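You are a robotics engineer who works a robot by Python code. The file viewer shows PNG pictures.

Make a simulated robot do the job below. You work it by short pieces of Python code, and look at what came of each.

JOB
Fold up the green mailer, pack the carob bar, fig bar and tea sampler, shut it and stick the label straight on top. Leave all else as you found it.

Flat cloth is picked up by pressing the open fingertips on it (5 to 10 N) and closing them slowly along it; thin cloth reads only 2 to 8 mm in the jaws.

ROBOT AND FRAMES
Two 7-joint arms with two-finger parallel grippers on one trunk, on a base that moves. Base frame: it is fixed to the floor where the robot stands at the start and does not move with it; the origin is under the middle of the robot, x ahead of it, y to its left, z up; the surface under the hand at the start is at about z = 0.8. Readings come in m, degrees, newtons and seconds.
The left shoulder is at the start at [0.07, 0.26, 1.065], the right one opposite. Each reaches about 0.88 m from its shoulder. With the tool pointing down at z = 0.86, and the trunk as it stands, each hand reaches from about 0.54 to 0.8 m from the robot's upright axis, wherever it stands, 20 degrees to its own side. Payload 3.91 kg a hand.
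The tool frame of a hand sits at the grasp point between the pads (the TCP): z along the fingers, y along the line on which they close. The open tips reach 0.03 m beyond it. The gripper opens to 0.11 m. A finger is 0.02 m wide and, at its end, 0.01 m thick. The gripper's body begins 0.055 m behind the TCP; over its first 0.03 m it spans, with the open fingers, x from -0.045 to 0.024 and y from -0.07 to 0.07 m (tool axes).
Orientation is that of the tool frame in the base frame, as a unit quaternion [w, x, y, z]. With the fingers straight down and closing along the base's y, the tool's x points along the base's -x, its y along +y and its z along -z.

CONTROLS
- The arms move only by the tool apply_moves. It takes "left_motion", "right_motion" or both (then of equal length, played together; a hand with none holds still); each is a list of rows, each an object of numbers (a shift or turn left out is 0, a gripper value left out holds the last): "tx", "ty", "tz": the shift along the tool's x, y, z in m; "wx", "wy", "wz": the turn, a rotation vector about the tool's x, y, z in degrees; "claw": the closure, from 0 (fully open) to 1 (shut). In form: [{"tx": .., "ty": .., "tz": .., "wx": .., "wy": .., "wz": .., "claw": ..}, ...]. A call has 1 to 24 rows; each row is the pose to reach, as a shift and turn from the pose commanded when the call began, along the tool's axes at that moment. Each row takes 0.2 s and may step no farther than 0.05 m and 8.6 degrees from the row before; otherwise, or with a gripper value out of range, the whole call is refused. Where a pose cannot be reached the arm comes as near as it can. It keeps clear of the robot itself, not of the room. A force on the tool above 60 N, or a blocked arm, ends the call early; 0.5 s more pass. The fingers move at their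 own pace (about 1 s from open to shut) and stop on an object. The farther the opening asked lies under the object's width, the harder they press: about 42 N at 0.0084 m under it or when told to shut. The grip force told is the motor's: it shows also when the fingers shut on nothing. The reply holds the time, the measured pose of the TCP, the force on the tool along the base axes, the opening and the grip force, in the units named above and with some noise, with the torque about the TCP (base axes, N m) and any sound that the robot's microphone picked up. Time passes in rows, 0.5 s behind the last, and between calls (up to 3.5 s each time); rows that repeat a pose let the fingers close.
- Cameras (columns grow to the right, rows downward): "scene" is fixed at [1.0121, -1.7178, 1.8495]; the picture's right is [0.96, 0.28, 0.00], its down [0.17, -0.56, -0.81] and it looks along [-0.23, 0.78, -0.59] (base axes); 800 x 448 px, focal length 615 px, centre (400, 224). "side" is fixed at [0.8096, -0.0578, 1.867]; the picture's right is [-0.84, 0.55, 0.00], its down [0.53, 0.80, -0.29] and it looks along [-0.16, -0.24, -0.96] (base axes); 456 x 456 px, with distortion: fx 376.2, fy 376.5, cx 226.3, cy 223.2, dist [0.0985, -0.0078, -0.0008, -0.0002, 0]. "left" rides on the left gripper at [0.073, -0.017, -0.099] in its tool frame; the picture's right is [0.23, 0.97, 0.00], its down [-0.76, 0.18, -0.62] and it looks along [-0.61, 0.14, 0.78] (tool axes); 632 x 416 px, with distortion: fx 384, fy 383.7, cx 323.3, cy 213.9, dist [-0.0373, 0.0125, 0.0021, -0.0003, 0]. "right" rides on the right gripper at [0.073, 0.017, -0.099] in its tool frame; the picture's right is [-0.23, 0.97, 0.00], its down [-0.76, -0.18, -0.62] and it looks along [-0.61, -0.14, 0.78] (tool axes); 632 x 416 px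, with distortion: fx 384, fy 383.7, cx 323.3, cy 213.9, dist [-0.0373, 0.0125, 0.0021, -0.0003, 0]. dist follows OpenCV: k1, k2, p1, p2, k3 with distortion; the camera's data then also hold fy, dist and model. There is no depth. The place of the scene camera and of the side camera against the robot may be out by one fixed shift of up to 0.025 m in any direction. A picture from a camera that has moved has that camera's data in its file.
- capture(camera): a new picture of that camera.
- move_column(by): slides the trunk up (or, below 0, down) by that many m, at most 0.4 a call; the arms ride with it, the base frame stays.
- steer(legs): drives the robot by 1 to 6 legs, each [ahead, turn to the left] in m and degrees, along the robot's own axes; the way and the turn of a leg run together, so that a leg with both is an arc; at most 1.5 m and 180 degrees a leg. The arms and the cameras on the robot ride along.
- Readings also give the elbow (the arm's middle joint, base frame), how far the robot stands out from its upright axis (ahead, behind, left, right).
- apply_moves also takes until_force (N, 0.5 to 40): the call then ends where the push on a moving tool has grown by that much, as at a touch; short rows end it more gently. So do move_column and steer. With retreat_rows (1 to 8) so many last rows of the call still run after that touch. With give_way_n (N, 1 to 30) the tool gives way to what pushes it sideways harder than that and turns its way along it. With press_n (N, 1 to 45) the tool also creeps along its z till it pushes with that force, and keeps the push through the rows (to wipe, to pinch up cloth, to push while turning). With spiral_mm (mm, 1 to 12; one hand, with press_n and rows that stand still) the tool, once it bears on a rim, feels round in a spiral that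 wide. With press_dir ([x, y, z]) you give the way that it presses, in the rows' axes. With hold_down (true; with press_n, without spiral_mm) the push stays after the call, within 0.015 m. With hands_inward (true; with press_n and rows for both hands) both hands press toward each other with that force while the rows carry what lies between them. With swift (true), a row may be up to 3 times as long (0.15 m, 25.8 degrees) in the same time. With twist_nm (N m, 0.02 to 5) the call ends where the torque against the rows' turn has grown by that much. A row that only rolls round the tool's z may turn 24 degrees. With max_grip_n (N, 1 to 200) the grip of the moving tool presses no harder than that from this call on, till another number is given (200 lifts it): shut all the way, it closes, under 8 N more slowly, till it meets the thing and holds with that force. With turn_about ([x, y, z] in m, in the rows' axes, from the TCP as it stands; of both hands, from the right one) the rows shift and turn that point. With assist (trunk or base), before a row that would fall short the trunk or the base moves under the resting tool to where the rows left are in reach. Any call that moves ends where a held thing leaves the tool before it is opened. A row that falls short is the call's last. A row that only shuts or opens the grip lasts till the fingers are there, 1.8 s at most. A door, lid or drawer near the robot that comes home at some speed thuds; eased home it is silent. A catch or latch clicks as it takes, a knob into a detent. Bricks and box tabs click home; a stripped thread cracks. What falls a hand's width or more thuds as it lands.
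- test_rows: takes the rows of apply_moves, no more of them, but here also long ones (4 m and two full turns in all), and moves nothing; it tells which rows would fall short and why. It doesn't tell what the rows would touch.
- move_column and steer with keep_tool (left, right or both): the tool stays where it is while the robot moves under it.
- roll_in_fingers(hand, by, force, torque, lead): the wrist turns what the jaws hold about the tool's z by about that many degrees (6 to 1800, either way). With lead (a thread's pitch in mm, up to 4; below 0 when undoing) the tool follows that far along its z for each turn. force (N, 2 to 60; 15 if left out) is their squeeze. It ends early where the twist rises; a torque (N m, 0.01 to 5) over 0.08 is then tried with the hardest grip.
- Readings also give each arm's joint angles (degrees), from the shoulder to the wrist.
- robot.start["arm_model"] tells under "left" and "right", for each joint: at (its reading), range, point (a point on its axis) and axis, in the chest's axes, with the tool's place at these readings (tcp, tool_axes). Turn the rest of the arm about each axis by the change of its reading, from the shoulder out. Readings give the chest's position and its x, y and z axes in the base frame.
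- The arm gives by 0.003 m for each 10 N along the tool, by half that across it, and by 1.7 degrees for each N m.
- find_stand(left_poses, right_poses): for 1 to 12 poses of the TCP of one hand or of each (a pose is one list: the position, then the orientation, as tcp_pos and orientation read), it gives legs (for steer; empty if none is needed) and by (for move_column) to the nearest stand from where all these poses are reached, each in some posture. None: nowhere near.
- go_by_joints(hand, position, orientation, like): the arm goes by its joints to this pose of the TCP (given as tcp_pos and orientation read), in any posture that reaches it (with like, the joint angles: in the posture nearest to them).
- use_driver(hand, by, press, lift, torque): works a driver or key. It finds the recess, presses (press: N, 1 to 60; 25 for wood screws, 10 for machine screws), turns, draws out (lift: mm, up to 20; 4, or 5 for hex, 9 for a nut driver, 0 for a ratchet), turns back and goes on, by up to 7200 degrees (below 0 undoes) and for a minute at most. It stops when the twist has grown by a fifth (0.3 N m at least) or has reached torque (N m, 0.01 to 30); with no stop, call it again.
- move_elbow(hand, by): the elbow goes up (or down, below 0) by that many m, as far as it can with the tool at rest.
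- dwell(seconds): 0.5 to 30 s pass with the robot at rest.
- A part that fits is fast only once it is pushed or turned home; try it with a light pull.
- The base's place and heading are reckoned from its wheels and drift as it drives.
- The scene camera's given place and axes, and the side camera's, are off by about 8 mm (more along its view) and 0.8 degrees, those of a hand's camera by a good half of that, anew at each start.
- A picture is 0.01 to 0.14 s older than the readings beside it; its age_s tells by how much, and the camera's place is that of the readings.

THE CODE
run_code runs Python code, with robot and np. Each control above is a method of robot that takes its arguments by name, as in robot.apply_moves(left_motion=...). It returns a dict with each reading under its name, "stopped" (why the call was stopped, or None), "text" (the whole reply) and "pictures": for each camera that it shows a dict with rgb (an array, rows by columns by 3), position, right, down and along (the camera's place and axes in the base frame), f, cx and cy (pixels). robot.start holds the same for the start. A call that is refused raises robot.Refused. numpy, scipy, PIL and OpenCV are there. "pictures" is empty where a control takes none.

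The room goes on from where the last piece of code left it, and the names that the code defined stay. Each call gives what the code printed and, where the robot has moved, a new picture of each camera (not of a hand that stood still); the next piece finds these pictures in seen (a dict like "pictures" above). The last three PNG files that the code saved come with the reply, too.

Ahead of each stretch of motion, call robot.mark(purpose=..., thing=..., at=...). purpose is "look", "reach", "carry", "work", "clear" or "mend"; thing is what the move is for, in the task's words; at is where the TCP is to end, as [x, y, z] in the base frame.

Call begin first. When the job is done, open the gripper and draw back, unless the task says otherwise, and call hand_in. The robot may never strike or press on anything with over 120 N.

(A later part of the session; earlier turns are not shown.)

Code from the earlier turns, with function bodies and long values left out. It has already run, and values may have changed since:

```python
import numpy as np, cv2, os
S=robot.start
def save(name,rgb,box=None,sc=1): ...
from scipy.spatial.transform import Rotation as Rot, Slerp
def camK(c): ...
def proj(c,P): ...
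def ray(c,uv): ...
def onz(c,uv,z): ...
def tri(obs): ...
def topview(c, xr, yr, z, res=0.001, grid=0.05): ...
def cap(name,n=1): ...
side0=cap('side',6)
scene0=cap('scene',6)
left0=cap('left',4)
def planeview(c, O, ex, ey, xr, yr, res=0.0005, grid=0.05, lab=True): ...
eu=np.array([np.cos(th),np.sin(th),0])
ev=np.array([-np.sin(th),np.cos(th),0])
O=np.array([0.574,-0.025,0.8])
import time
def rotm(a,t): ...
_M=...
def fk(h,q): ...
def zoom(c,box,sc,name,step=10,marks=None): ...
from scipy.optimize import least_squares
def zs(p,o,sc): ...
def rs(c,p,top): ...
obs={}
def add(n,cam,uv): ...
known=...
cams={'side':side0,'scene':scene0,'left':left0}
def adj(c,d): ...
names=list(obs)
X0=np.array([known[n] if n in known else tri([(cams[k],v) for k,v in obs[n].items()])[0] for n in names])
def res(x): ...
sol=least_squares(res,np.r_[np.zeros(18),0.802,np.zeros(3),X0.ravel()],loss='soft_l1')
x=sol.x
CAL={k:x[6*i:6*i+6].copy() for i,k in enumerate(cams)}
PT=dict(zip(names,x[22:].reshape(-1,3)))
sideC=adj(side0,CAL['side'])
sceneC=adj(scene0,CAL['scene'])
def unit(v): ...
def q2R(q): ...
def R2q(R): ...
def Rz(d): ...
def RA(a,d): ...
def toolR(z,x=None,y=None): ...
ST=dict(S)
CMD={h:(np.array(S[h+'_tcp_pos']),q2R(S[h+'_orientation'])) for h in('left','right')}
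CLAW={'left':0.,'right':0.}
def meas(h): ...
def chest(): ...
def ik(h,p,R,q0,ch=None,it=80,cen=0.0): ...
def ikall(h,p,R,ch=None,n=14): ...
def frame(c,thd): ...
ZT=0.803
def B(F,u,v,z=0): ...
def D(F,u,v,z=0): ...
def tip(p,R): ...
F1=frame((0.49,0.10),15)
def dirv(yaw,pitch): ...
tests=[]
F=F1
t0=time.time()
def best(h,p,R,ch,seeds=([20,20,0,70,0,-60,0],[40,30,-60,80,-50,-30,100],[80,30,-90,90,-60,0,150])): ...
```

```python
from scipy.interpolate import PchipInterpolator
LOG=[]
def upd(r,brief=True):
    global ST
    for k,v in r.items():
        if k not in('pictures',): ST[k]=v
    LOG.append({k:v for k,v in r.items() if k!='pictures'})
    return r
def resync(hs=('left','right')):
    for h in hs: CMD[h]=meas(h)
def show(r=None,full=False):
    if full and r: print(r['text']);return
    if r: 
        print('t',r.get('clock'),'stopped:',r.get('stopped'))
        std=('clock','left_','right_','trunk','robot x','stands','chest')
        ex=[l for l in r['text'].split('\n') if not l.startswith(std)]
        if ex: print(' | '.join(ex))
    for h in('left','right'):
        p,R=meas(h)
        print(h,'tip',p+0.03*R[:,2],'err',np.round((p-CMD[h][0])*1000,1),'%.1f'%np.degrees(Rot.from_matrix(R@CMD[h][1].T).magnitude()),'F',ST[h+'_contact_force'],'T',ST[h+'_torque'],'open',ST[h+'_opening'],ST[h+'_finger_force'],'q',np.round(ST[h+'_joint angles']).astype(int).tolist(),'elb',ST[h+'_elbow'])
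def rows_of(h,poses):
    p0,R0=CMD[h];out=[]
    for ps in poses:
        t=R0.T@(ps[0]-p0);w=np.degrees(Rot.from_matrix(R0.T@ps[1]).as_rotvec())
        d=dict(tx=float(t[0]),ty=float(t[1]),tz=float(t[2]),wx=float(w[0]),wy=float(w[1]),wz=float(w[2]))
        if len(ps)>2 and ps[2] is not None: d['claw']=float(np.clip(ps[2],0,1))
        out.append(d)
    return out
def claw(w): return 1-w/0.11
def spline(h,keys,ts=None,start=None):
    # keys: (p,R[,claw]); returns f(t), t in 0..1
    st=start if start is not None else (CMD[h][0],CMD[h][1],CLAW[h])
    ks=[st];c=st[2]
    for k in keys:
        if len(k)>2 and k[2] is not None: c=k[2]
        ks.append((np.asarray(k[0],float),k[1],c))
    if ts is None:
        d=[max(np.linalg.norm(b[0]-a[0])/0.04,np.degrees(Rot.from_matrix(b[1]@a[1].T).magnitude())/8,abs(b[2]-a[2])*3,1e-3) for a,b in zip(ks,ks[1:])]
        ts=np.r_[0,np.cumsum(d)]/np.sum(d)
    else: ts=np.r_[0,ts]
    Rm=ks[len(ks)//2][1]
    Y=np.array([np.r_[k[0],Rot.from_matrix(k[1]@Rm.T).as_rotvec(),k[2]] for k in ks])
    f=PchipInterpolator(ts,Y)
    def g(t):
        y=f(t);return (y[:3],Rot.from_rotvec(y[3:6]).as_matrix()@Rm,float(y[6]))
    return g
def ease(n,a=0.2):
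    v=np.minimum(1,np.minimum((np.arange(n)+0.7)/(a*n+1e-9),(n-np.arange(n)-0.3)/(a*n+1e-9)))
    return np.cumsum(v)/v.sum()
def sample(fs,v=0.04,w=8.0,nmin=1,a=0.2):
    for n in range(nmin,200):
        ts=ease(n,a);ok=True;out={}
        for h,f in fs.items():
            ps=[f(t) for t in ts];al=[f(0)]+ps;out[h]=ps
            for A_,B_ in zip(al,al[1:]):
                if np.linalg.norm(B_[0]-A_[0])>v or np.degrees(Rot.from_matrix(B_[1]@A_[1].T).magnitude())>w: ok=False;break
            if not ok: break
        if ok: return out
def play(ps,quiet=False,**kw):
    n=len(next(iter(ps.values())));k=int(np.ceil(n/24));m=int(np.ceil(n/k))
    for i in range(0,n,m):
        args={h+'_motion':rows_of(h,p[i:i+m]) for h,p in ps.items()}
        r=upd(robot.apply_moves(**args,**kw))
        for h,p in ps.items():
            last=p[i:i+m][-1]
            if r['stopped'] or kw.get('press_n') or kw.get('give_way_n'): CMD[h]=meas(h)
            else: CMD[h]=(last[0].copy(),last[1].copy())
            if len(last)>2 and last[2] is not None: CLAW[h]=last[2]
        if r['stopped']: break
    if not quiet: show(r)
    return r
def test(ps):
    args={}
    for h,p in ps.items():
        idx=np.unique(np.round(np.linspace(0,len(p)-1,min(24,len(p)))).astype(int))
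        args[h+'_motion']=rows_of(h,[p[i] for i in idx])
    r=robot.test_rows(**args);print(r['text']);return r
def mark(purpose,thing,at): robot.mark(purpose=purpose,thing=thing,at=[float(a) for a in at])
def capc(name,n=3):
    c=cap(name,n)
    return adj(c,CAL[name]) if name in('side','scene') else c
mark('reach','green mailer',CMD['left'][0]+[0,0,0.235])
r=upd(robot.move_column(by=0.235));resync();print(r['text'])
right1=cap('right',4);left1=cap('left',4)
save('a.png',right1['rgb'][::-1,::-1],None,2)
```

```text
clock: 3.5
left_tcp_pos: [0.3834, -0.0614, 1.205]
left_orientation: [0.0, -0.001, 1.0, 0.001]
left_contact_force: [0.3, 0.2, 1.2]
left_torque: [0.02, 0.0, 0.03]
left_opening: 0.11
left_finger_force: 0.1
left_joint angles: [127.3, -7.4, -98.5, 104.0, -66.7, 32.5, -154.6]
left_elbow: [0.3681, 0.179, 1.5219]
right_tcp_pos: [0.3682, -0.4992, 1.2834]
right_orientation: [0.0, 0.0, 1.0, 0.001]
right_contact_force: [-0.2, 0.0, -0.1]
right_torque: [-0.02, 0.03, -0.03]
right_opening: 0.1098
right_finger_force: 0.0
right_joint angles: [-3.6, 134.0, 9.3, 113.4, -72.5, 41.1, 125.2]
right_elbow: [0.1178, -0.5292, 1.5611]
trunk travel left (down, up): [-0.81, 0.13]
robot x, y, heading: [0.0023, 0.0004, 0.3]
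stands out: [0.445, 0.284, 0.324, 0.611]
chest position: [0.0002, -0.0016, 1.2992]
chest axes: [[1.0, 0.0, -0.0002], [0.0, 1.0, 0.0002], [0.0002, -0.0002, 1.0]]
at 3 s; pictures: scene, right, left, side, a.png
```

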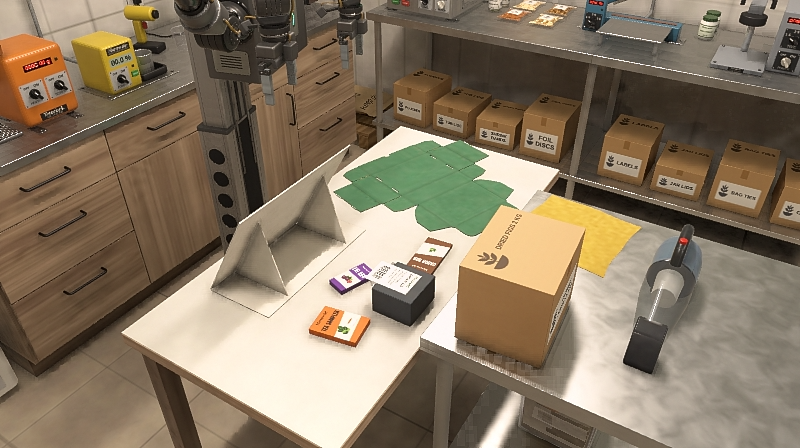

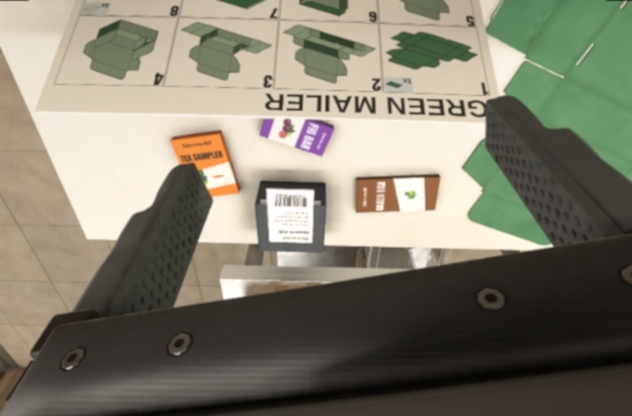

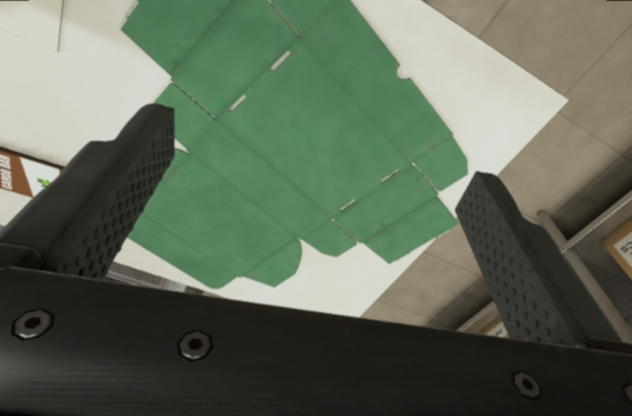

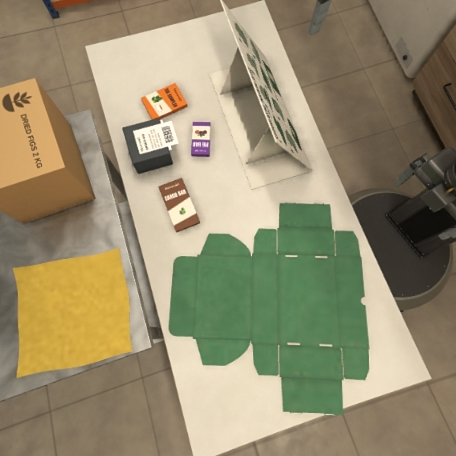

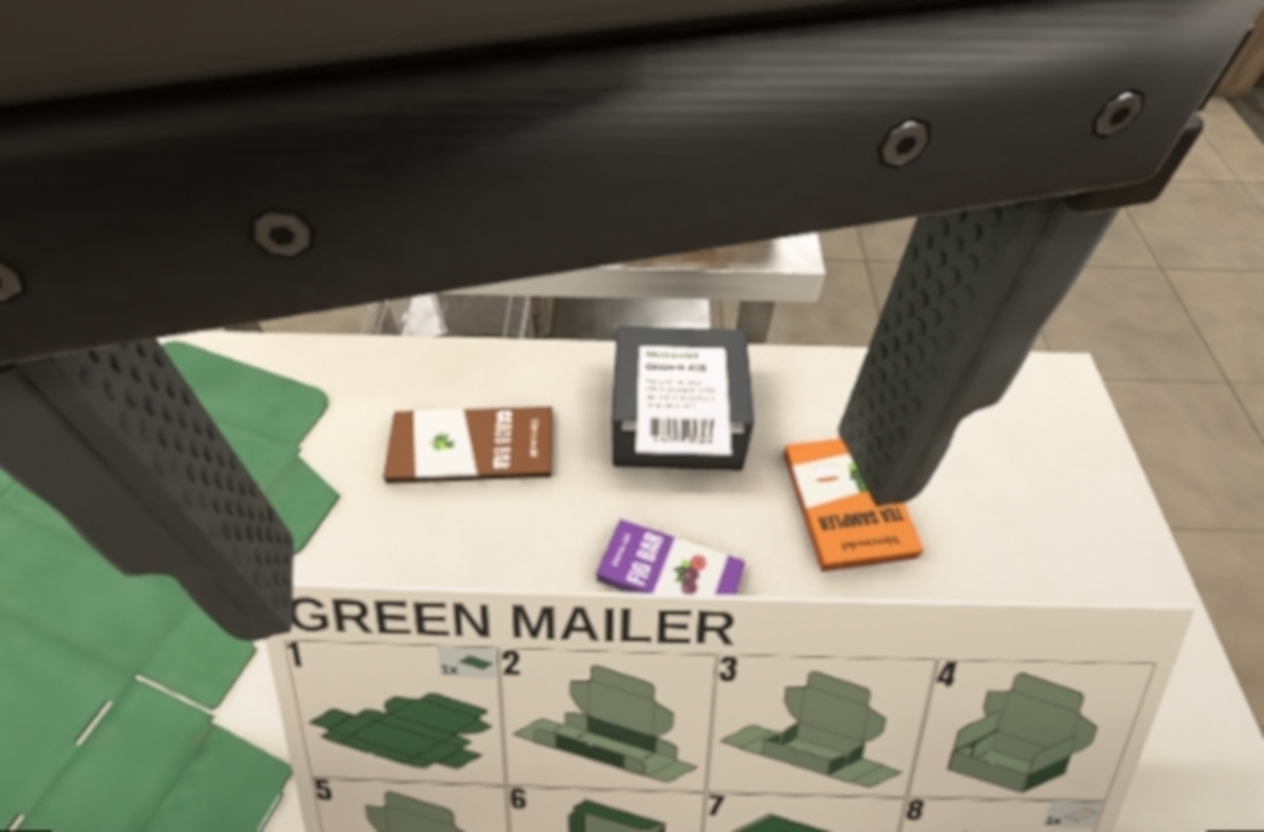

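```python
side1=capc('side',10)
TL=PT['cardTL'];TR=np.array([0.3657,-0.7713,1.0678]);BL=np.array([0.326,-0.3262,0.8038])
cex=unit(TL-BL);cey=unit(TL-TR)
a=planeview(side1,BL,cex,cey,(0,0.31),(-0.44,0.02),0.0006,0)
b=planeview(right1,BL,cex,cey,(0,0.31),(-0.44,0.02),0.0006,0)
save('a.png',np.concatenate([a,b],1))
F0=frame((0.5662,-0.0252),-34.7)
def boxview(c,F,z=0,ur=(-0.2,0.42),vr=(-0.32,0.32),res=0.0005,grid=0.05):
    return planeview(c,B(F,0,0,z),D(F,1,0),D(F,0,1),ur,vr,res,grid)
save('b.png',boxview(left1,F0))
F1=frame((0.475,0.055),20)
RL0=toolR(F0[1]@dirv(0,65),y=D(F0,0,1));RL1=toolR(F1[1]@dirv(0,65),y=D(F1,0,1))
pL0=tip(B(F0,0.05,0.12,0.0),RL0);pL1=tip(B(F1,0.05,0.12,0.0),RL1)
for p,R in(pL0,pL1): print([(np.round(q).astype(int).tolist(),int(m),np.round(e,2).tolist()) for q,m,e in ikall('left',p,R)[:4]])
RH=toolR(F1[1]@dirv(10,52),y=D(F1,0,1));pH=tip(B(F1,0,-0.04,0),RH)
print([(np.round(q).astype(int).tolist(),int(m),np.round(e,2).tolist()) for q,m,e in ikall('right',*pH)[:4]])
ps=sample({'left':spline('left',[(pL0[0]+[0,0,0.02],RL0)]),'right':spline('right',[([0.36,-0.28,1.2],toolR(dirv(20,75),y=[0,1,0])),(pH[0]+[-0.05,-0.08,0.1],RH)])})
test(ps)
```

```text
[([64, 8, -85, 52, -48, -21, 86], 30, [0.41, 0.28, 1.14]), ([42, 0, -27, 53, -44, -58, 34], 22, [0.34, 0.24, 1.04]), ([36, -8, -11, 58, -26, -69, 5], 15, [0.31, 0.2, 1.01]), ([33, -16, -3, 60, 3, -72, -29], 7, [0.29, 0.15, 1.01])]
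[([11, 18, -38, 109, -5, -94, 64], 20, [0.17, 0.36, 0.94]), ([15, 21, -50, 109, 23, -94, 48], 20, [0.19, 0.37, 0.96]), ([9, 11, -23, 108, -40, -95, 83], 19, [0.16, 0.32, 0.94]), ([78, 15, -125, 106, -66, -44, -156], 15, [0.43, 0.33, 1.21])]
[([33, 17, -71, 100, -22, -65, 78], 39, [0.28, -0.34, 0.99]), ([14, 8, -50, 101, -4, -68, 36], 31, [0.18, -0.29, 0.94])]
left hand would fall short: row 10, 11, 12, 13, 14, 15, 16, 17, 18, 19, 20 (row 10: joint 3, 7 at its end (1 is at the shoulder); short by 0.011 m and 1.0 degrees; another posture of the arm reaches the last pose; with assist the robot looks for a place from which the rows are in reach)
right hand would fall short: row 8, 9, 10, 11, 12, 13, 14, 15, 16, 17, 18, 19, 20 (row 8: joint 2, 4, 7 at its end (1 is at the shoulder); short by 0.029 m and 2.0 degrees; another posture of the arm reaches the last pose; with assist the robot looks for a place from which the rows are in reach)
at 3 s; pictures: scene, side, a.png, b.png
```

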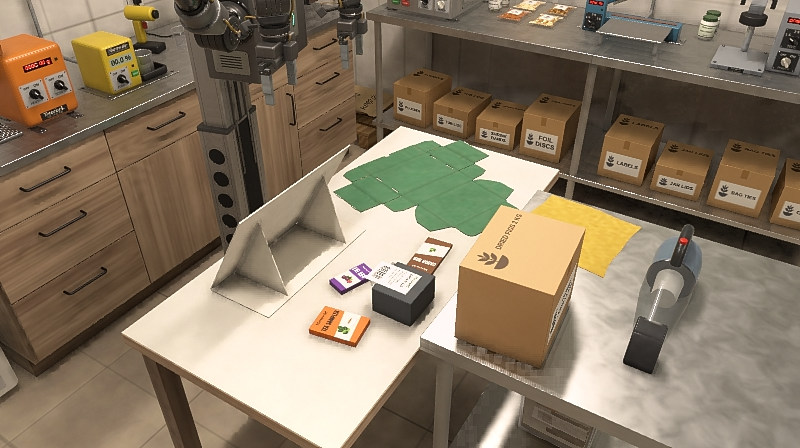

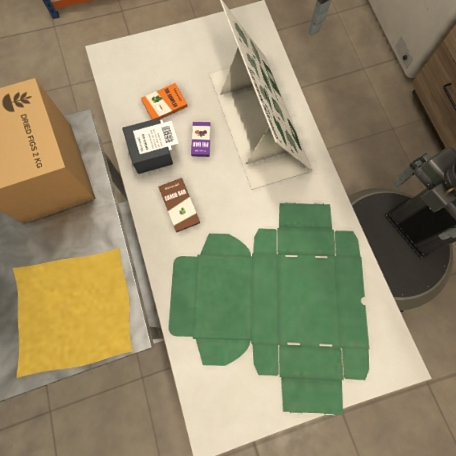

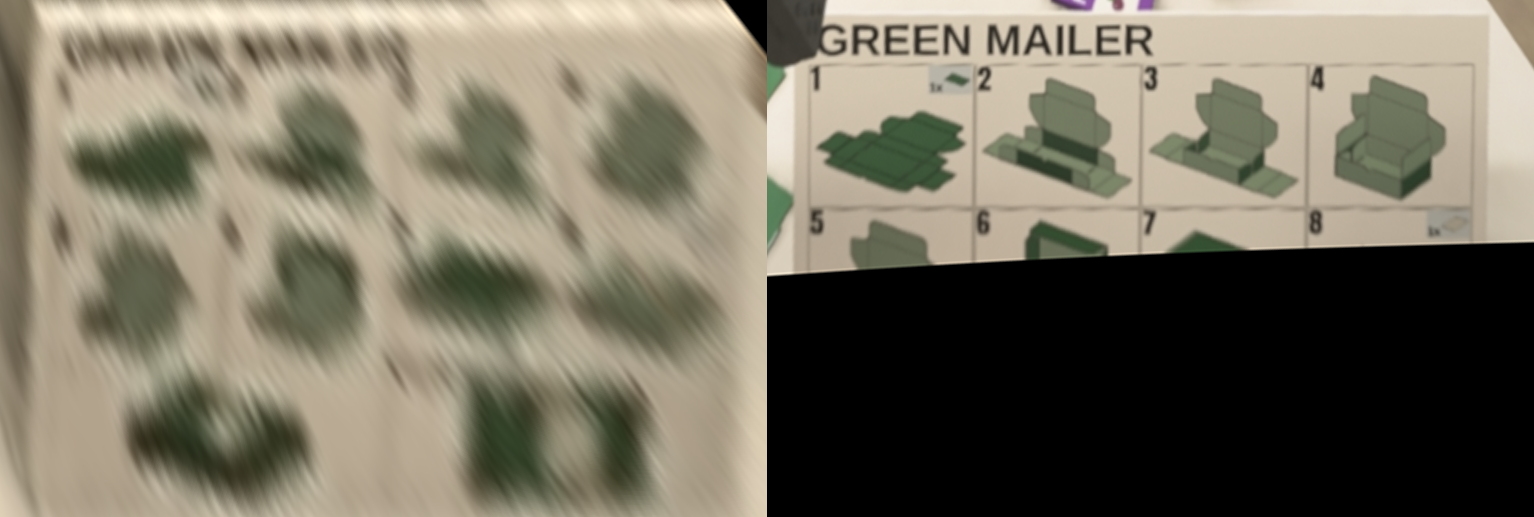

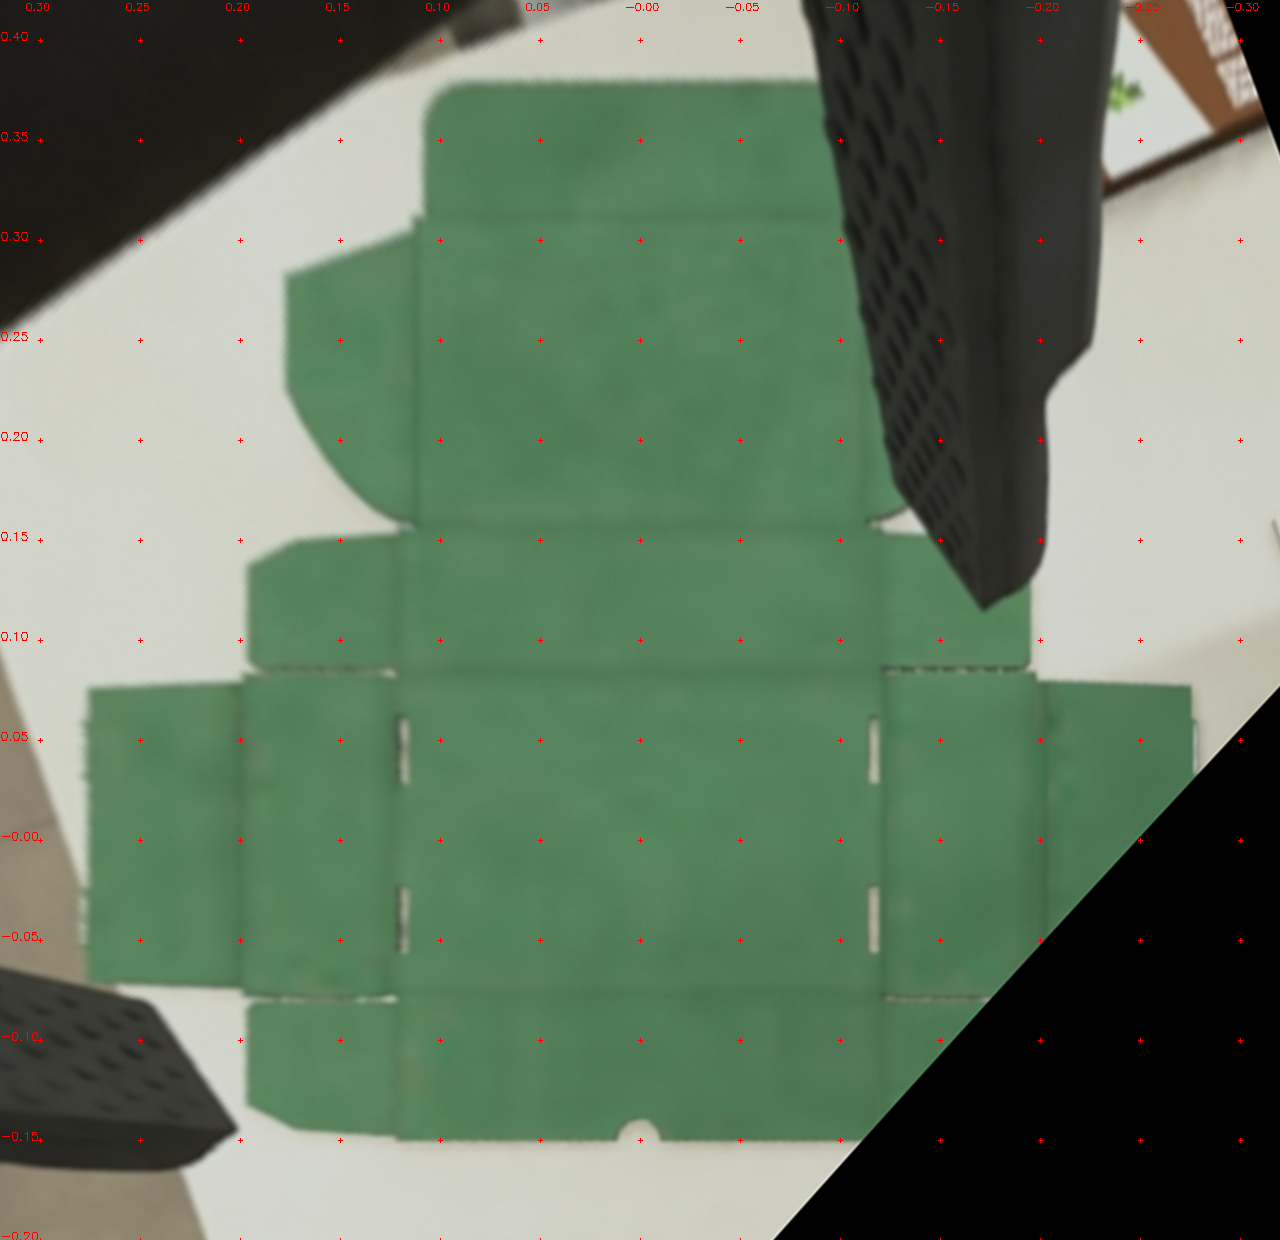

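```python
TA=np.array([np.cos(np.radians(-15)),np.sin(np.radians(-15)),0]);TB=np.array([-TA[1],TA[0],0])
A_FRONT,B_LEFT=0.3332,0.3947
def hand_pts(p,R,w=0.0):
    # spheres (centre, radius) of the hand
    L=[]
    for s in(-1,1):
        for z,r in((0.022,0.008),(0.0,0.011),(-0.025,0.013),(-0.045,0.014)): L.append(([0,s*(w/2+0.005+(0.003 if z<-0.01 else 0)),z],r))
    for y in(-0.05,-0.025,0,0.025,0.05):
        for z in(-0.073,-0.095): L.append(([0.002,y,z],0.024))
    for z in(-0.072,-0.095):
        for y in(-0.01,0.01): L.append(([-0.028,y,z],0.019))
    L+=[([0.078,0.012,-0.105],0.022),([0.078,-0.012,-0.105],0.022),([0.05,0,-0.12],0.012),([0,0,-0.13],0.036)]
    return np.array([p+R@np.array(c) for c,r in L]),np.array([r for c,r in L])
def arm_pts(h,q,ch=None,w=0.0):
    cp,cR=ch if ch is not None else chest()
    p,R,pts,axs=fk(h,q);pts=pts@cR.T+cp;axs=axs@cR.T
    C,r=hand_pts(cR@p+cp,cR@R,w);C=list(C);r=list(r)
    for s in(-0.018,0.018):
        C+=[pts[5]+s*axs[5],pts[4]+s*axs[4],pts[3]+s*axs[3]];r+=[0.045,0.045,0.06]
    for t in(0.25,0.5,0.75):
        C+=[pts[3]*(1-t)+pts[4]*t,pts[2]*(1-t)+pts[3]*t];r+=[0.045,0.055]
    return np.array(C),np.array(r)
def quadpts(a,b,c,d,n=14):
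    s=np.linspace(0,1,n)[:,None,None];t=np.linspace(0,1,n)[None,:,None]
    return ((1-s)*((1-t)*np.array(a)+t*np.array(b))+s*((1-t)*np.array(d)+t*np.array(c))).reshape(-1,3)
BR=BL+(TR-TL)
CARD=np.r_[quadpts(BL,TL,TR,BR,20),quadpts(PT['gL'],[0.44,-0.445,1.02],[0.31,-0.41,0.803],PT['gL'],8),quadpts(PT['gR'],[0.376,-0.69,1.02],[0.246,-0.655,0.803],PT['gR'],8)]
def dcloud(C,r,P): return float(np.min(np.linalg.norm(C[:,None]-P[None],axis=2)-r[:,None]))
def dtable(C,r):
    a=C@TA;b=C@TB
    da=np.maximum(np.maximum(A_FRONT-a,a-0.95),0);db=np.maximum(np.maximum(b-B_LEFT,-0.87-b),0);dz=np.maximum(np.maximum(C[:,2]-0.801,0.72-C[:,2]),0)
    return float(np.min(np.sqrt(da**2+db**2+dz**2)-r))
def jpath(h,q1,n=12):
    q0=np.array(ST[h+'_joint angles'])
    for t in np.linspace(0,1,n):
        q=q0+(q1-q0)*t;C,r=arm_pts(h,q,w=0.11);p,R,pts,_=fk(h,q)
        print('  %.2f'%t,p+chest()[0],'z',R[:,2].round(2),'elb',(pts[3]+chest()[0]).round(2),'card %.3f table %.3f'%(dcloud(C,r,CARD),dtable(C,r)))
def campose(h,p,R):
    c0=S['pictures'][h];p0=np.array(S[h+'_tcp_pos']);R0=q2R(S[h+'_orientation'])
    c=dict(c0);c['position']=p+R@R0.T@(c0['position']-p0)
    for k in('right','down','along'): c[k]=R@R0.T@c0[k]
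    return c
RL0=toolR(F0[1]@dirv(0,56),y=D(F0,0,1));RL1=toolR(F1[1]@dirv(0,56),y=D(F1,0,1))
pL0=tip(B(F0,0.055,0.12,0.0),RL0);pL1=tip(B(F1,0.055,0.12,0.0),RL1)
qL,e,m,_=ik('left',pL0[0]+[0,0,0.06],RL0,[40,10,-40,70,-30,-50,50],cen=0.3);print(qL,e,m);jpath('left',qL)
print(ik('left',*pL1,qL,cen=0.3)[:3])
RW=toolR(dirv(-10,85),y=[0.3,1,0]);pW=np.array([0.22,-0.42,1.02])
sols=ikall('right',pW,RW);print([(np.round(q).astype(int).tolist(),int(m),np.round(e,2).tolist()) for q,m,e in sols[:4]])
print(proj(campose('right',pW,RW),[BL+cex*s-cey*t for s in(0.01,0.16) for t in(0.05,0.22,0.4)]))
jpath('right',sols[0][0])
```

```text
[ 49.5127  11.0447 -48.8033  67.684  -52.127  -44.037   65.2925] 1.830232151560299e-07 31.873032691577343
  0.00 [ 0.3822 -0.0628  1.2042] z [-0.  0. -1.] elb [0.37 0.18 1.52] card 0.273 table 0.373
  0.09 [ 0.3958 -0.1011  1.1996] z [-0.02 -0.18 -0.98] elb [0.39 0.19 1.49] card 0.234 table 0.359
  0.18 [ 0.4151 -0.1331  1.1987] z [-0.03 -0.35 -0.94] elb [0.41 0.2  1.45] card 0.213 table 0.355
  0.27 [ 0.4415 -0.1569  1.1986] z [-0.01 -0.5  -0.87] elb [0.43 0.21 1.41] card 0.208 table 0.362
  0.36 [ 0.475  -0.1705  1.1955] z [ 0.03 -0.61 -0.79] elb [0.44 0.22 1.36] card 0.205 table 0.365
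  0.45 [ 0.5145 -0.1728  1.1857] z [ 0.1  -0.69 -0.72] elb [0.45 0.24 1.32] card 0.183 table 0.339
  0.55 [ 0.5572 -0.163   1.1658] z [ 0.19 -0.73 -0.66] elb [0.45 0.25 1.28] card 0.190 table 0.305
  0.64 [ 0.599  -0.1409  1.1337] z [ 0.28 -0.72 -0.64] elb [0.44 0.26 1.23] card 0.230 table 0.265
  0.73 [ 0.6355 -0.1071  1.0883] z [ 0.38 -0.67 -0.64] elb [0.43 0.27 1.19] card 0.291 table 0.221
  0.82 [ 0.6617 -0.0626  1.0304] z [ 0.44 -0.58 -0.68] elb [0.42 0.28 1.15] card 0.322 table 0.174
  0.91 [ 0.673  -0.0091  0.9624] z [ 0.48 -0.46 -0.75] elb [0.4  0.3  1.11] card 0.357 table 0.122
  1.00 [0.666  0.0516 0.888 ] z [ 0.46 -0.32 -0.83] elb [0.37 0.31 1.07] card 0.398 table 0.061
(array([ 22.1829,  28.1069, -58.9479, 109.9275, -10.2378, -90.3749,  89.4245]), np.float64(4.813945956715333e-07), np.float64(24.62508569594678))
[]
[[420.598   95.5823]
 [231.9739 142.9353]
 [ 63.6716 186.8328]
 [470.557  271.7746]
 [249.2453 311.466 ]
 [ 56.7257 345.0415]]
Traceback (most recent call last):
  File "code11", line 51, in <module>
    jpath('right',sols[0][0])
                  ~~~~^^^
IndexError: list index out of range
at 3 s; pictures: none, as the robot has not moved
```

```python
RH=toolR(F1[1]@dirv(10,52),y=D(F1,0,1));pH=tip(B(F1,0,-0.04,0),RH)
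pW=pH[0]+np.array([-0.05,-0.05,0.13])
qR,e,m,_=ik('right',pW,RH,[33,17,-71,100,-22,-65,78],cen=0.3);print(qR,e,m,pW);jpath('right',qR)
```

```text
[ 10.8379   9.1249 -47.5986 129.4003  17.1477 -94.1095  12.4661] 8.443878305738718e-07 14.599713646412027 [ 0.4227 -0.0418  0.9566]
  0.00 [ 0.3677 -0.5007  1.2831] z [ 0. -0. -1.] elb [ 0.12 -0.53  1.56] card 0.192 table 0.452
  0.09 [ 0.3941 -0.5206  1.2186] z [ 0.16  0.08 -0.98] elb [ 0.11 -0.58  1.5 ] card 0.118 table 0.385
  0.18 [ 0.422  -0.5202  1.1556] z [ 0.32  0.17 -0.93] elb [ 0.1  -0.61  1.44] card 0.064 table 0.323
  0.27 [ 0.4496 -0.5024  1.0992] z [ 0.48  0.23 -0.85] elb [ 0.1  -0.63  1.36] card 0.014 table 0.271
  0.36 [ 0.4746 -0.4713  1.0519] z [ 0.61  0.27 -0.74] elb [ 0.1  -0.64  1.28] card -0.001 table 0.222
  0.45 [ 0.4948 -0.4306  1.0139] z [ 0.72  0.26 -0.64] elb [ 0.1  -0.63  1.21] card -0.017 table 0.183
  0.55 [ 0.5081 -0.3828  0.9842] z [ 0.79  0.23 -0.57] elb [ 0.11 -0.6   1.14] card -0.019 table 0.153
  0.64 [ 0.5129 -0.3285  0.9613] z [ 0.83  0.18 -0.54] elb [ 0.12 -0.56  1.07] card -0.016 table 0.128
  0.73 [ 0.5079 -0.2671  0.9449] z [ 0.82  0.14 -0.56] elb [ 0.13 -0.51  1.02] card 0.002 table 0.115
  0.82 [ 0.4918 -0.198   0.9363] z [ 0.77  0.14 -0.63] elb [ 0.14 -0.45  0.97] card 0.068 table 0.108
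  0.91 [ 0.4637 -0.1218  0.939 ] z [ 0.67  0.2  -0.71] elb [ 0.15 -0.37  0.95] card 0.137 table 0.109
  1.00 [ 0.4228 -0.0419  0.9567] z [ 0.53  0.31 -0.79] elb [ 0.16 -0.3   0.93] card 0.137 table 0.100
at 3 s; pictures: none, as the robot has not moved
```

```python
def jclear(h,q1,n=16):
    q0=np.array(ST[h+'_joint angles']);d=9;zmin=9
    for t in np.linspace(0,1,n):
        C,r=arm_pts(h,q0+(q1-q0)*t,w=0.11);d=min(d,dcloud(C,r,CARD))
    return d
for pW_,pit in [((0.48,-0.15,1.12),25),((0.48,-0.12,1.15),25),((0.46,-0.10,1.10),30),((0.45,-0.08,1.12),30),((0.5,-0.15,1.2),15),((0.45,-0.05,1.08),35)]:
    RW=toolR(dirv(25,pit),y=[-0.4,1,0])
    for seed in([10,20,-40,125,0,-70,20],[30,40,-70,120,-20,-50,80],[40,60,-80,115,-40,-20,110]):
        q,e,m,pts=ik('right',np.array(pW_),RW,seed,cen=0.05)
        print(pW_,pit,q.round(0),'%.4f %.0f'%(e,m),'card %.3f'%jclear('right',q),pts[3].round(2))
```

```text
(0.48, -0.15, 1.12) 25 [  94.   46. -116.  144.  -11.  -71.  112.] 0.0074 0 card 0.000 [ 0.35 -0.51  1.3 ]
(0.48, -0.15, 1.12) 25 [  93.   45. -111.  144.  -22.  -71.  121.] 0.0088 0 card -0.008 [ 0.36 -0.51  1.3 ]
(0.48, -0.15, 1.12) 25 [  92.   45. -108.  144.  -30.  -71.  128.] 0.0104 0 card -0.011 [ 0.36 -0.51  1.3 ]
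(0.48, -0.12, 1.15) 25 [ 41.  29. -64. 144.  49. -92.   8.] 0.0202 0 card 0.022 [ 0.31 -0.42  1.05]
(0.48, -0.12, 1.15) 25 [ 122.   21. -146.  144.   -3.  -73.  140.] 0.0122 0 card -0.005 [ 0.39 -0.38  1.47]
(0.48, -0.12, 1.15) 25 [ 123.   20. -145.  144.   -7.  -73.  145.] 0.0124 0 card -0.008 [ 0.39 -0.38  1.47]
(0.46, -0.1, 1.1) 30 [ 25.  21. -51. 144.  26. -92.  13.] 0.0044 0 card 0.006 [ 0.24 -0.38  0.98]
(0.46, -0.1, 1.1) 30 [  86.   32. -126.  144.   44.  -83.   65.] 0.0092 0 card 0.018 [ 0.4  -0.44  1.26]
(0.46, -0.1, 1.1) 30 [ 110.   18. -147.  144.   33.  -79.  105.] 0.0354 0 card -0.002 [ 0.42 -0.36  1.4 ]
(0.45, -0.08, 1.12) 30 [ 25.  14. -45. 144.  12. -98.  20.] 0.0141 0 card 0.004 [ 0.25 -0.33  0.97]
(0.45, -0.08, 1.12) 30 [  78.   31. -112.  144.   41.  -91.   58.] 0.0206 0 card 0.025 [ 0.4  -0.43  1.22]
(0.45, -0.08, 1.12) 30 [ 137.  -20. -147.  144.   11.  -76.  172.] 0.1607 0 card 0.000 [ 0.33 -0.12  1.54]
(0.5, -0.15, 1.2) 15 [ 101.   48. -113.  144.   -7.  -69.  108.] 0.0149 0 card 0.035 [ 0.34 -0.53  1.34]
(0.5, -0.15, 1.2) 15 [  99.   48. -106.  144.  -22.  -69.  119.] 0.0166 0 card 0.023 [ 0.34 -0.52  1.33]
(0.5, -0.15, 1.2) 15 [  97.   47. -101.  144.  -32.  -69.  128.] 0.0189 0 card 0.018 [ 0.35 -0.52  1.33]
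(0.45, -0.05, 1.08) 35 [ 21.  10. -45. 140.   2. -97.  27.] 0.0000 4 card -0.019 [ 0.23 -0.31  0.96]
(0.45, -0.05, 1.08) 35 [ 141.  -23. -147.  144.   18.  -71.  172.] 0.1828 0 card 0.006 [ 0.31 -0.1   1.55]
(0.45, -0.05, 1.08) 35 [ 141.  -23. -147.  144.   18.  -71.  172.] 0.1828 0 card 0.006 [ 0.31 -0.1   1.55]
at 3 s; pictures: none, as the robot has not moved
```

```python
pW=pH[0]+np.array([-0.03,-0.05,0.10])
for mid,yaw,pit in [((0.50,-0.30,1.25),40,40),((0.50,-0.25,1.22),60,30),((0.52,-0.28,1.22),30,45),((0.48,-0.25,1.22),70,45),((0.55,-0.25,1.2),30,25)]:
    Rm=toolR(dirv(yaw,pit),y=[-0.3,1,0.0])
    ps=sample({'right':spline('right',[(np.array(mid),Rm),(pW,RH)])})
    print(mid,yaw,pit,len(ps['right']));r=test(ps)
print(r.keys())
```

```text
(0.5, -0.3, 1.25) 40 40 29
right hand would fall short: row 18, 19, 20, 21, 22, 23, 24 (row 18: joint 1, 2 at its end (1 is at the shoulder); short by 0.023 m and 1.0 degrees; another posture of the arm reaches the last pose; with assist the robot looks for a place from which the rows are in reach)
(0.5, -0.25, 1.22) 60 30 31
right hand would fall short: row 19, 20, 21, 22, 23, 24 (row 19: joint 1, 2 at its end (1 is at the shoulder); short by 0.026 m and 2.0 degrees; another posture of the arm reaches the last pose; with assist the robot looks for a place from which the rows are in reach)
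(0.52, -0.28, 1.22) 30 45 25
right hand would fall short: row 17, 18, 19, 20, 21, 22, 23, 24 (row 17: joint 1, 2 at its end (1 is at the shoulder); short by 0.027 m and 1.0 degrees; another posture of the arm reaches the last pose; with assist the robot looks for a place from which the rows are in reach)
(0.48, -0.25, 1.22) 70 45 24
right hand would fall short: row 18, 19, 20, 21, 22, 23, 24 (row 18: joint 1, 2 at its end (1 is at the shoulder); short by 0.013 m and 1.0 degrees; another posture of the arm reaches the last pose; with assist the robot looks for a place from which the rows are in reach)
(0.55, -0.25, 1.2) 30 25 31
right hand would fall short: row 17, 18, 19, 20, 21, 22, 23, 24 (row 17: joint 1, 2 at its end (1 is at the shoulder); short by 0.021 m and 1.0 degrees; another posture of the arm reaches the last pose; with assist the robot looks for a place from which the rows are in reach)
dict_keys(['stopped', 'text', 'right hand would fall short', 'pictures'])
at 3 s; pictures: scene, side
```

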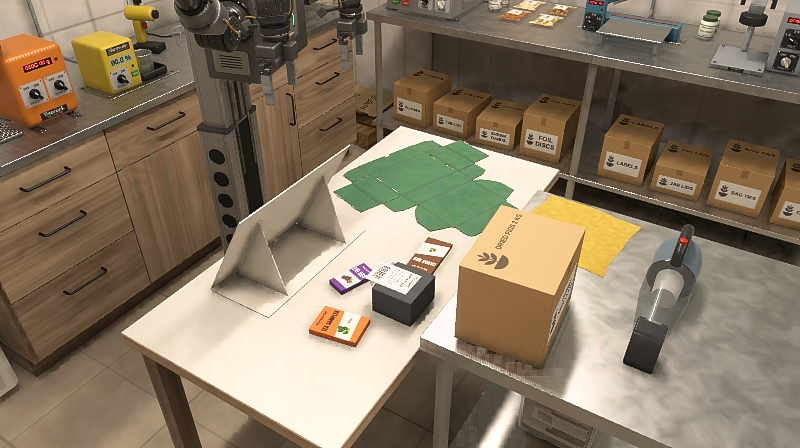

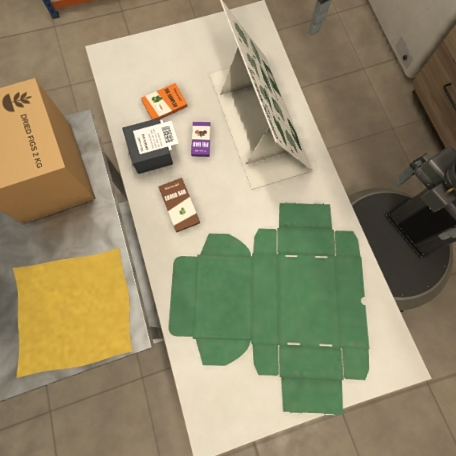

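```python
from scipy.optimize import minimize
def cost(q):
    p,R,pts,_=fk('right',q);p=p+chest()[0];rg=_M['right']['rg']
    m=np.minimum(q-rg[:,0],rg[:,1]-q)
    return np.linalg.norm(p-pW)+0.08*Rot.from_matrix(R@RH.T).magnitude()+20*max(0,0.085-jclear('right',q,10))+0.01*np.maximum(0,15-m).sum()+0.002*max(0,q[1]-50)
for s in([45,15,-50,110,0,-40,30],[60,20,-80,115,-20,-50,80],[70,30,-100,110,-40,-30,120]):
    o=minimize(cost,s,method='Powell',options=dict(maxfev=1200,xtol=0.5,ftol=1e-2))
    p,R,pts,_=fk('right',o.x);print(o.x.round(0),o.fun,p+chest()[0],R[:,2],R[:,1],pts[3]+chest()[0],jclear('right',o.x))
```

```text
[ 83.  19. -55. 126. -28. -75.  87.] 0.6215569789236863 [ 0.5459 -0.0037  1.4441] [0.8652 0.4447 0.2319] [-0.4406  0.8948 -0.0721] [ 0.4361 -0.3597  1.2743] 0.08296700396454981
[ 60.  20. -80. 115. -20. -50.  90.] 2.2973454727386287 [0.5183 0.0758 1.0613] [ 0.5909  0.6917 -0.4151] [-0.6947  0.6979  0.1742] [ 0.3901 -0.3624  1.1215] -0.01852341198704871
[  70.   31. -100.  110.  -40.  -30.  119.] 2.109295042450376 [ 0.48   -0.0715  0.8987] [ 0.2825  0.4711 -0.8356] [-0.5666  0.7848  0.251 ] [ 0.3875 -0.4307  1.1773] -0.019012410957235923
at 3 s; pictures: none, as the robot has not moved
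```

```python
CARD_s=CARD[::3]
def jcl2(h,q0,q1,n=12):
    d=9
    for t in np.linspace(0,1,n)[1:]:
        C,r=arm_pts(h,q0+(q1-q0)*t,w=0.11);d=min(d,dcloud(C,r,CARD_s),dtable(C,r))
        if d<0.04: break
    return d
rs_=np.random.RandomState(1);q0=np.array(ST['right_joint angles']);cands=[]
t0=time.time()
while time.time()-t0<40:
    q=np.array([rs_.uniform(-40,90),rs_.uniform(-10,60),rs_.uniform(-100,20),rs_.uniform(70,135),rs_.uniform(-60,60),rs_.uniform(-100,10),rs_.uniform(0,130)])
    p,R,pts,_=fk('right',q);p=p+chest()[0]
    c=np.linalg.norm(p-pW)+0.08*Rot.from_matrix(R@RH.T).magnitude()
    if c>0.5 or p[0]<0.27 or p[2]<0.9: continue
    d=jcl2('right',q0,q)
    if d>0.05: cands.append((c,d,q,p,R))
cands.sort(key=lambda a:a[0])
for c,d,q,p,R in cands[:10]: print('%.2f %.3f'%(c,d),q.round(0),p,R[:,2],R[:,1])
```

```text
0.35 0.053 [  35.   10.  -32.  132.   50. -100.    1.] [ 0.5645 -0.1593  1.1693] [ 0.8391  0.2748 -0.4695] [-0.084   0.9181  0.3874]
0.42 0.051 [ 82.  51. -72. 126. -45. -47. 123.] [ 0.6077 -0.1953  1.2232] [ 0.8777  0.3537 -0.3234] [-0.3386  0.9352  0.1039]
0.42 0.051 [ 62.  42. -42. 104. -49.   7. 121.] [ 0.6048 -0.1345  1.2241] [ 0.3725  0.8919 -0.2566] [-0.5603  0.4365  0.7039]
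0.43 0.066 [ 60.  44. -32. 121. -59. -18. 112.] [ 0.5815 -0.1627  1.2526] [ 0.6399  0.7078 -0.2993] [-0.6453  0.7064  0.2907]
0.44 0.053 [ 79.  42. -67. 126. -38.  -2.  51.] [ 0.4717 -0.0311  1.2358] [ 0.1799  0.9208 -0.3462] [-0.7646 -0.0905 -0.6381]
0.44 0.065 [ 79.  31. -89. 130.  46. -97.  82.] [ 0.583  -0.128   1.2433] [ 0.9593  0.0776 -0.2716] [0.113  0.7758 0.6207]
0.45 0.061 [ 30.  -4.   6. 126.  21. -96.   1.] [ 0.5991 -0.2964  1.1539] [ 0.8691  0.0458 -0.4924] [0.207  0.8706 0.4463]
0.45 0.074 [ 45.  52. -23. 122. -43.  -7. 111.] [ 0.5619 -0.2117  1.2469] [ 0.6199  0.7739 -0.1299] [-0.6519  0.6     0.4637]
0.46 0.053 [ 42.  25. -36. 132.  42. -92.  10.] [ 0.5935 -0.2429  1.2297] [ 0.9517  0.0301 -0.3054] [0.023  0.9854 0.1689]
0.46 0.055 [ 81.  42. -94. 133.  25. -62. 117.] [ 0.5676 -0.1033  1.2611] [ 0.8935  0.4492 -0.002 ] [-0.2777  0.5559  0.7835]
at 3 s; pictures: none, as the robot has not moved
```

```python
def cost(q):
    p,R,pts,_=fk('right',q);p=p+chest()[0];rg=_M['right']['rg']
    m=np.minimum(q-rg[:,0],rg[:,1]-q)
    return np.linalg.norm(p-pW)+0.1*Rot.from_matrix(R@RH.T).magnitude()+8*max(0,0.08-jclear('right',q,12))+0.01*np.maximum(0,14-m).sum()+0.002*max(0,q[1]-35)
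bestq=None
for s in([35,10,-25,130,40,-98,5],[55,35,-30,122,-30,-40,90]):
    o=minimize(cost,s,method='Nelder-Mead',options=dict(maxfev=700,initial_simplex=np.r_[[s],np.array(s)+8*np.eye(7)]))
    p,R,pts,_=fk('right',o.x);print(o.x.round(0),o.fun,p+chest()[0],R[:,2],R[:,1],pts[3]+chest()[0],jclear('right',o.x))
    if bestq is None or o.fun<bestq[0]: bestq=(o.fun,o.x)
def goj(h,p,R,like):
    r=upd(robot.go_by_joints(hand=h,position=[float(a) for a in p],orientation=R2q(R),like=[float(a) for a in like]))
    CMD[h]=meas(h) if r['stopped'] else (np.array(p),R.copy());show(r);return r
mark('reach','green mailer',pL0[0])
r=goj('left',pL0[0]+[0,0,0.06],RL0,qL)
```

```text
[ 33.  -1. -18. 130.  48. -98.   4.] 0.5023381633623011 [ 0.5834 -0.1793  1.1837] [ 0.8679  0.2783 -0.4114] [0.0533 0.7713 0.6343] [ 0.2988 -0.2477  0.9965] 0.06488861126246173
[ 71.  40. -43. 120. -55. -29.  99.] 0.4908861120023156 [ 0.6026 -0.125   1.2914] [ 0.723   0.6454 -0.2464] [-0.6738  0.7375 -0.0453] [ 0.3647 -0.4883  1.2221] 0.07671547278113078
t 8.1 stopped: None
left tip [0.6796 0.0418 0.8612] err [-0.1 -0.4 -1.8] 0.1 F [0.2, -0.9, -1.1] T [0.0, -0.02, 0.02] open 0.11 0.1 q [48, 10, -46, 68, -52, -46, 63] elb [0.3624, 0.3077, 1.0653]
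right tip [ 0.3683 -0.4995  1.2537] err [ 0.1 -0.3  0.3] 0.1 F [0.4, 0.1, 0.0] T [0.01, 0.0, -0.01] open 0.1098 0.0 q [-4, 134, 9, 113, -72, 41, 125] elb [0.1178, -0.5292, 1.5611]
at 8 s; pictures: scene, left, side
```

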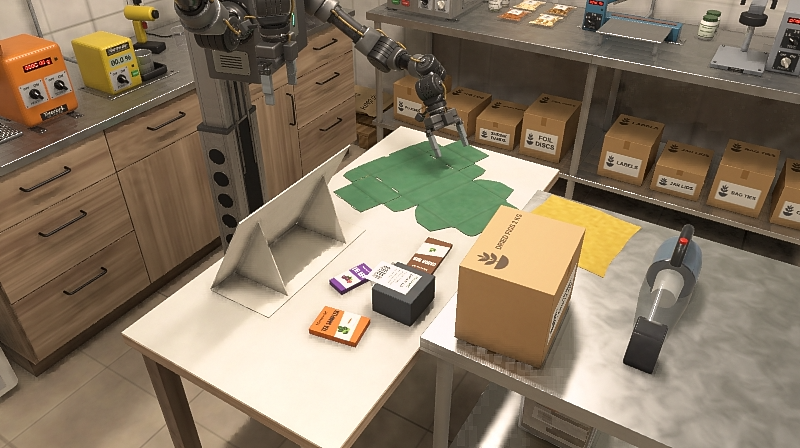

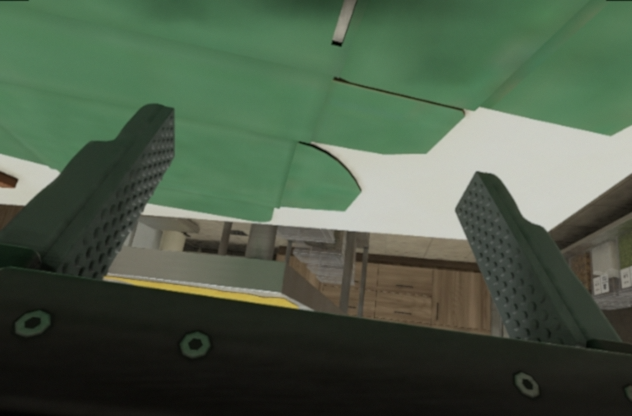

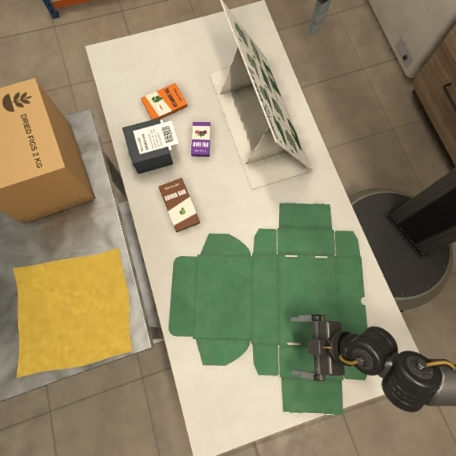

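```python
def line(h,d,n,c=None):
    p,R=CMD[h];return [(p+np.asarray(d,float)*(i+1)/n,R,c) for i in range(n)]
mark('reach','green mailer',pL0[0])
p,R=CMD['left']
ps=[(p+[0,0,-z],R) for z in (0.012,0.024,0.035,0.042,0.046,0.049,0.051,0.053,0.055,0.057,0.059,0.061,0.063)]
r=play({'left':ps},until_force=5);print(r['text'])
```

```text
t 11.8 stopped: stopped in row 11 (left hand): the force on the tool changed by as much as was asked; the commanded pose now lies on the row's line, as far along as the tool got
left joints allow a turn about the tool's z of: [300.0, -140.0] | stopped in row 11 (left hand): the force on the tool changed by as much as was asked; the commanded pose now lies on the row's line, as far along as the tool got
left tip [0.6805 0.0433 0.8081] err [0. 0. 0.] 0.0 F [1.0, -0.1, 0.0] T [-0.07, 0.01, 0.01] open 0.11 0.0 q [46, 9, -50, 60, -41, -40, 55] elb [0.3547, 0.2989, 1.0512]
right tip [ 0.3682 -0.4994  1.2537] err [ 0.  -0.3  0.3] 0.0 F [-0.9, -0.6, -0.2] T [0.01, 0.0, -0.02] open 0.1098 0.1 q [-4, 134, 9, 113, -73, 41, 125] elb [0.1178, -0.5292, 1.5611]
clock: 11.8
left_tcp_pos: [0.6667, 0.0529, 0.8329]
left_orientation: [0.28, 0.286, 0.912, -0.088]
left_contact_force: [1.0, -0.1, 0.0]
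left_torque: [-0.07, 0.01, 0.01]
left_opening: 0.11
left_finger_force: 0.0
left_joint angles: [46.0, 9.3, -50.3, 60.3, -41.4, -40.1, 54.8]
left_elbow: [0.3547, 0.2989, 1.0512]
right_tcp_pos: [0.3682, -0.4995, 1.2837]
right_orientation: [0.0, 0.0, 1.0, 0.001]
right_contact_force: [-0.9, -0.6, -0.2]
right_torque: [0.01, 0.0, -0.02]
right_opening: 0.1098
right_finger_force: 0.1
right_joint angles: [-3.6, 134.0, 9.2, 113.3, -72.6, 41.2, 125.0]
right_elbow: [0.1178, -0.5292, 1.5611]
left joints allow a turn about the tool's z of: [300.0, -140.0]
trunk travel left (down, up): [-0.81, 0.13]
robot x, y, heading: [0.0023, 0.0004, 0.3]
stands out: [0.723, 0.284, 0.381, 0.611]
chest position: [0.0002, -0.0015, 1.299]
chest axes: [[1.0, 0.0, -0.0001], [0.0, 1.0, 0.0002], [0.0001, -0.0002, 1.0]]
stopped in row 11 (left hand): the force on the tool changed by as much as was asked; the commanded pose now lies on the row's line, as far along as the tool got
at 12 s; pictures: scene, left, side
```

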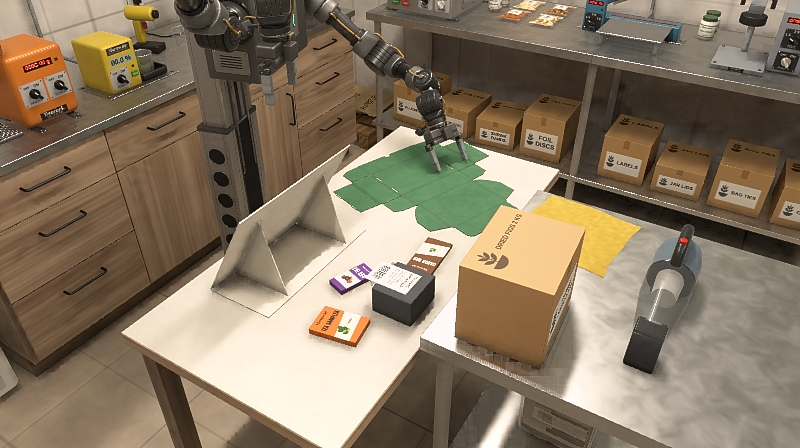

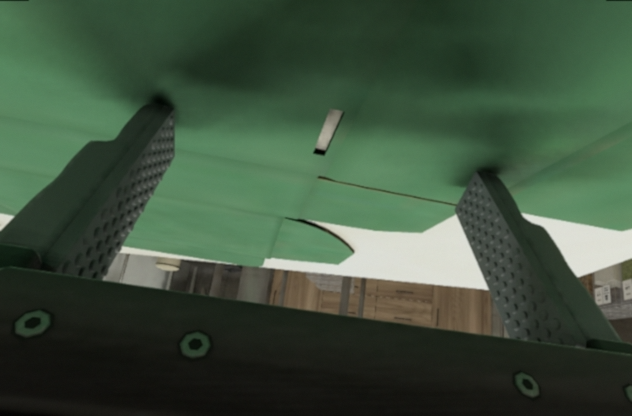

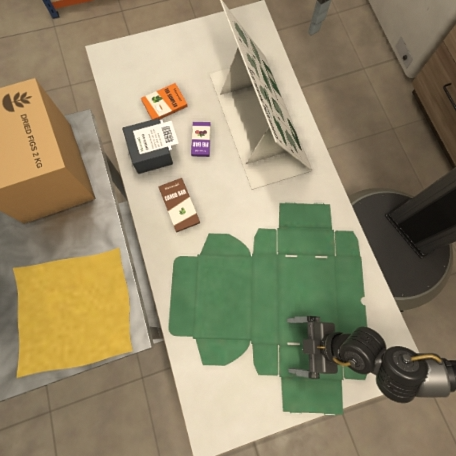

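```python
def screw(Fa,Fb):
    Rr=Fb[1]@Fa[1].T;ang=np.degrees(np.arctan2(Rr[1,0],Rr[0,0]))
    piv=np.linalg.solve(np.eye(2)-Rr[:2,:2],Fb[0][:2]-Rr[:2,:2]@Fa[0][:2])
    return np.r_[piv,0],ang
def about(pose,c,Rr): return (c+Rr@(pose[0]-c),Rr@pose[1])+tuple(pose[2:])
piv,ang=screw(F0,F1);print(piv,ang)
p,R=CMD['left']
ps=[(p,R)]*3+[about((p,R),piv,Rz(ang*t)) for t in ease(15,0.25)]
test({'left':ps})
mark('work','green mailer',ps[-1][0])
r=play({'left':ps},press_n=10,press_dir=[float(a) for a in R.T@[0,0,-1]])
sd=capc('side');save('a.png',boxview(sd,F1))
```

```text
[ 0.4431 -0.0733  0.    ] 54.7
every row is in reach
t 15.8 stopped: None
left joints allow a turn about the tool's z of: [300.0, -140.0]
left tip [0.4861 0.1844 0.8074] err [0. 0. 0.] 0.0 F [4.3, -1.1, 11.4] T [0.12, -0.16, -0.15] open 0.1099 0.2 q [23, 28, -58, 110, -16, -91, 94] elb [0.2192, 0.4123, 0.9866]
right tip [ 0.3682 -0.5004  1.2528] err [ 0.  -1.3 -0.6] 0.0 F [-0.4, -0.8, -0.2] T [0.01, 0.02, 0.01] open 0.1098 0.0 q [-4, 134, 9, 113, -72, 41, 125] elb [0.1178, -0.5292, 1.5611]
at 16 s; pictures: scene, left, side, a.png
```

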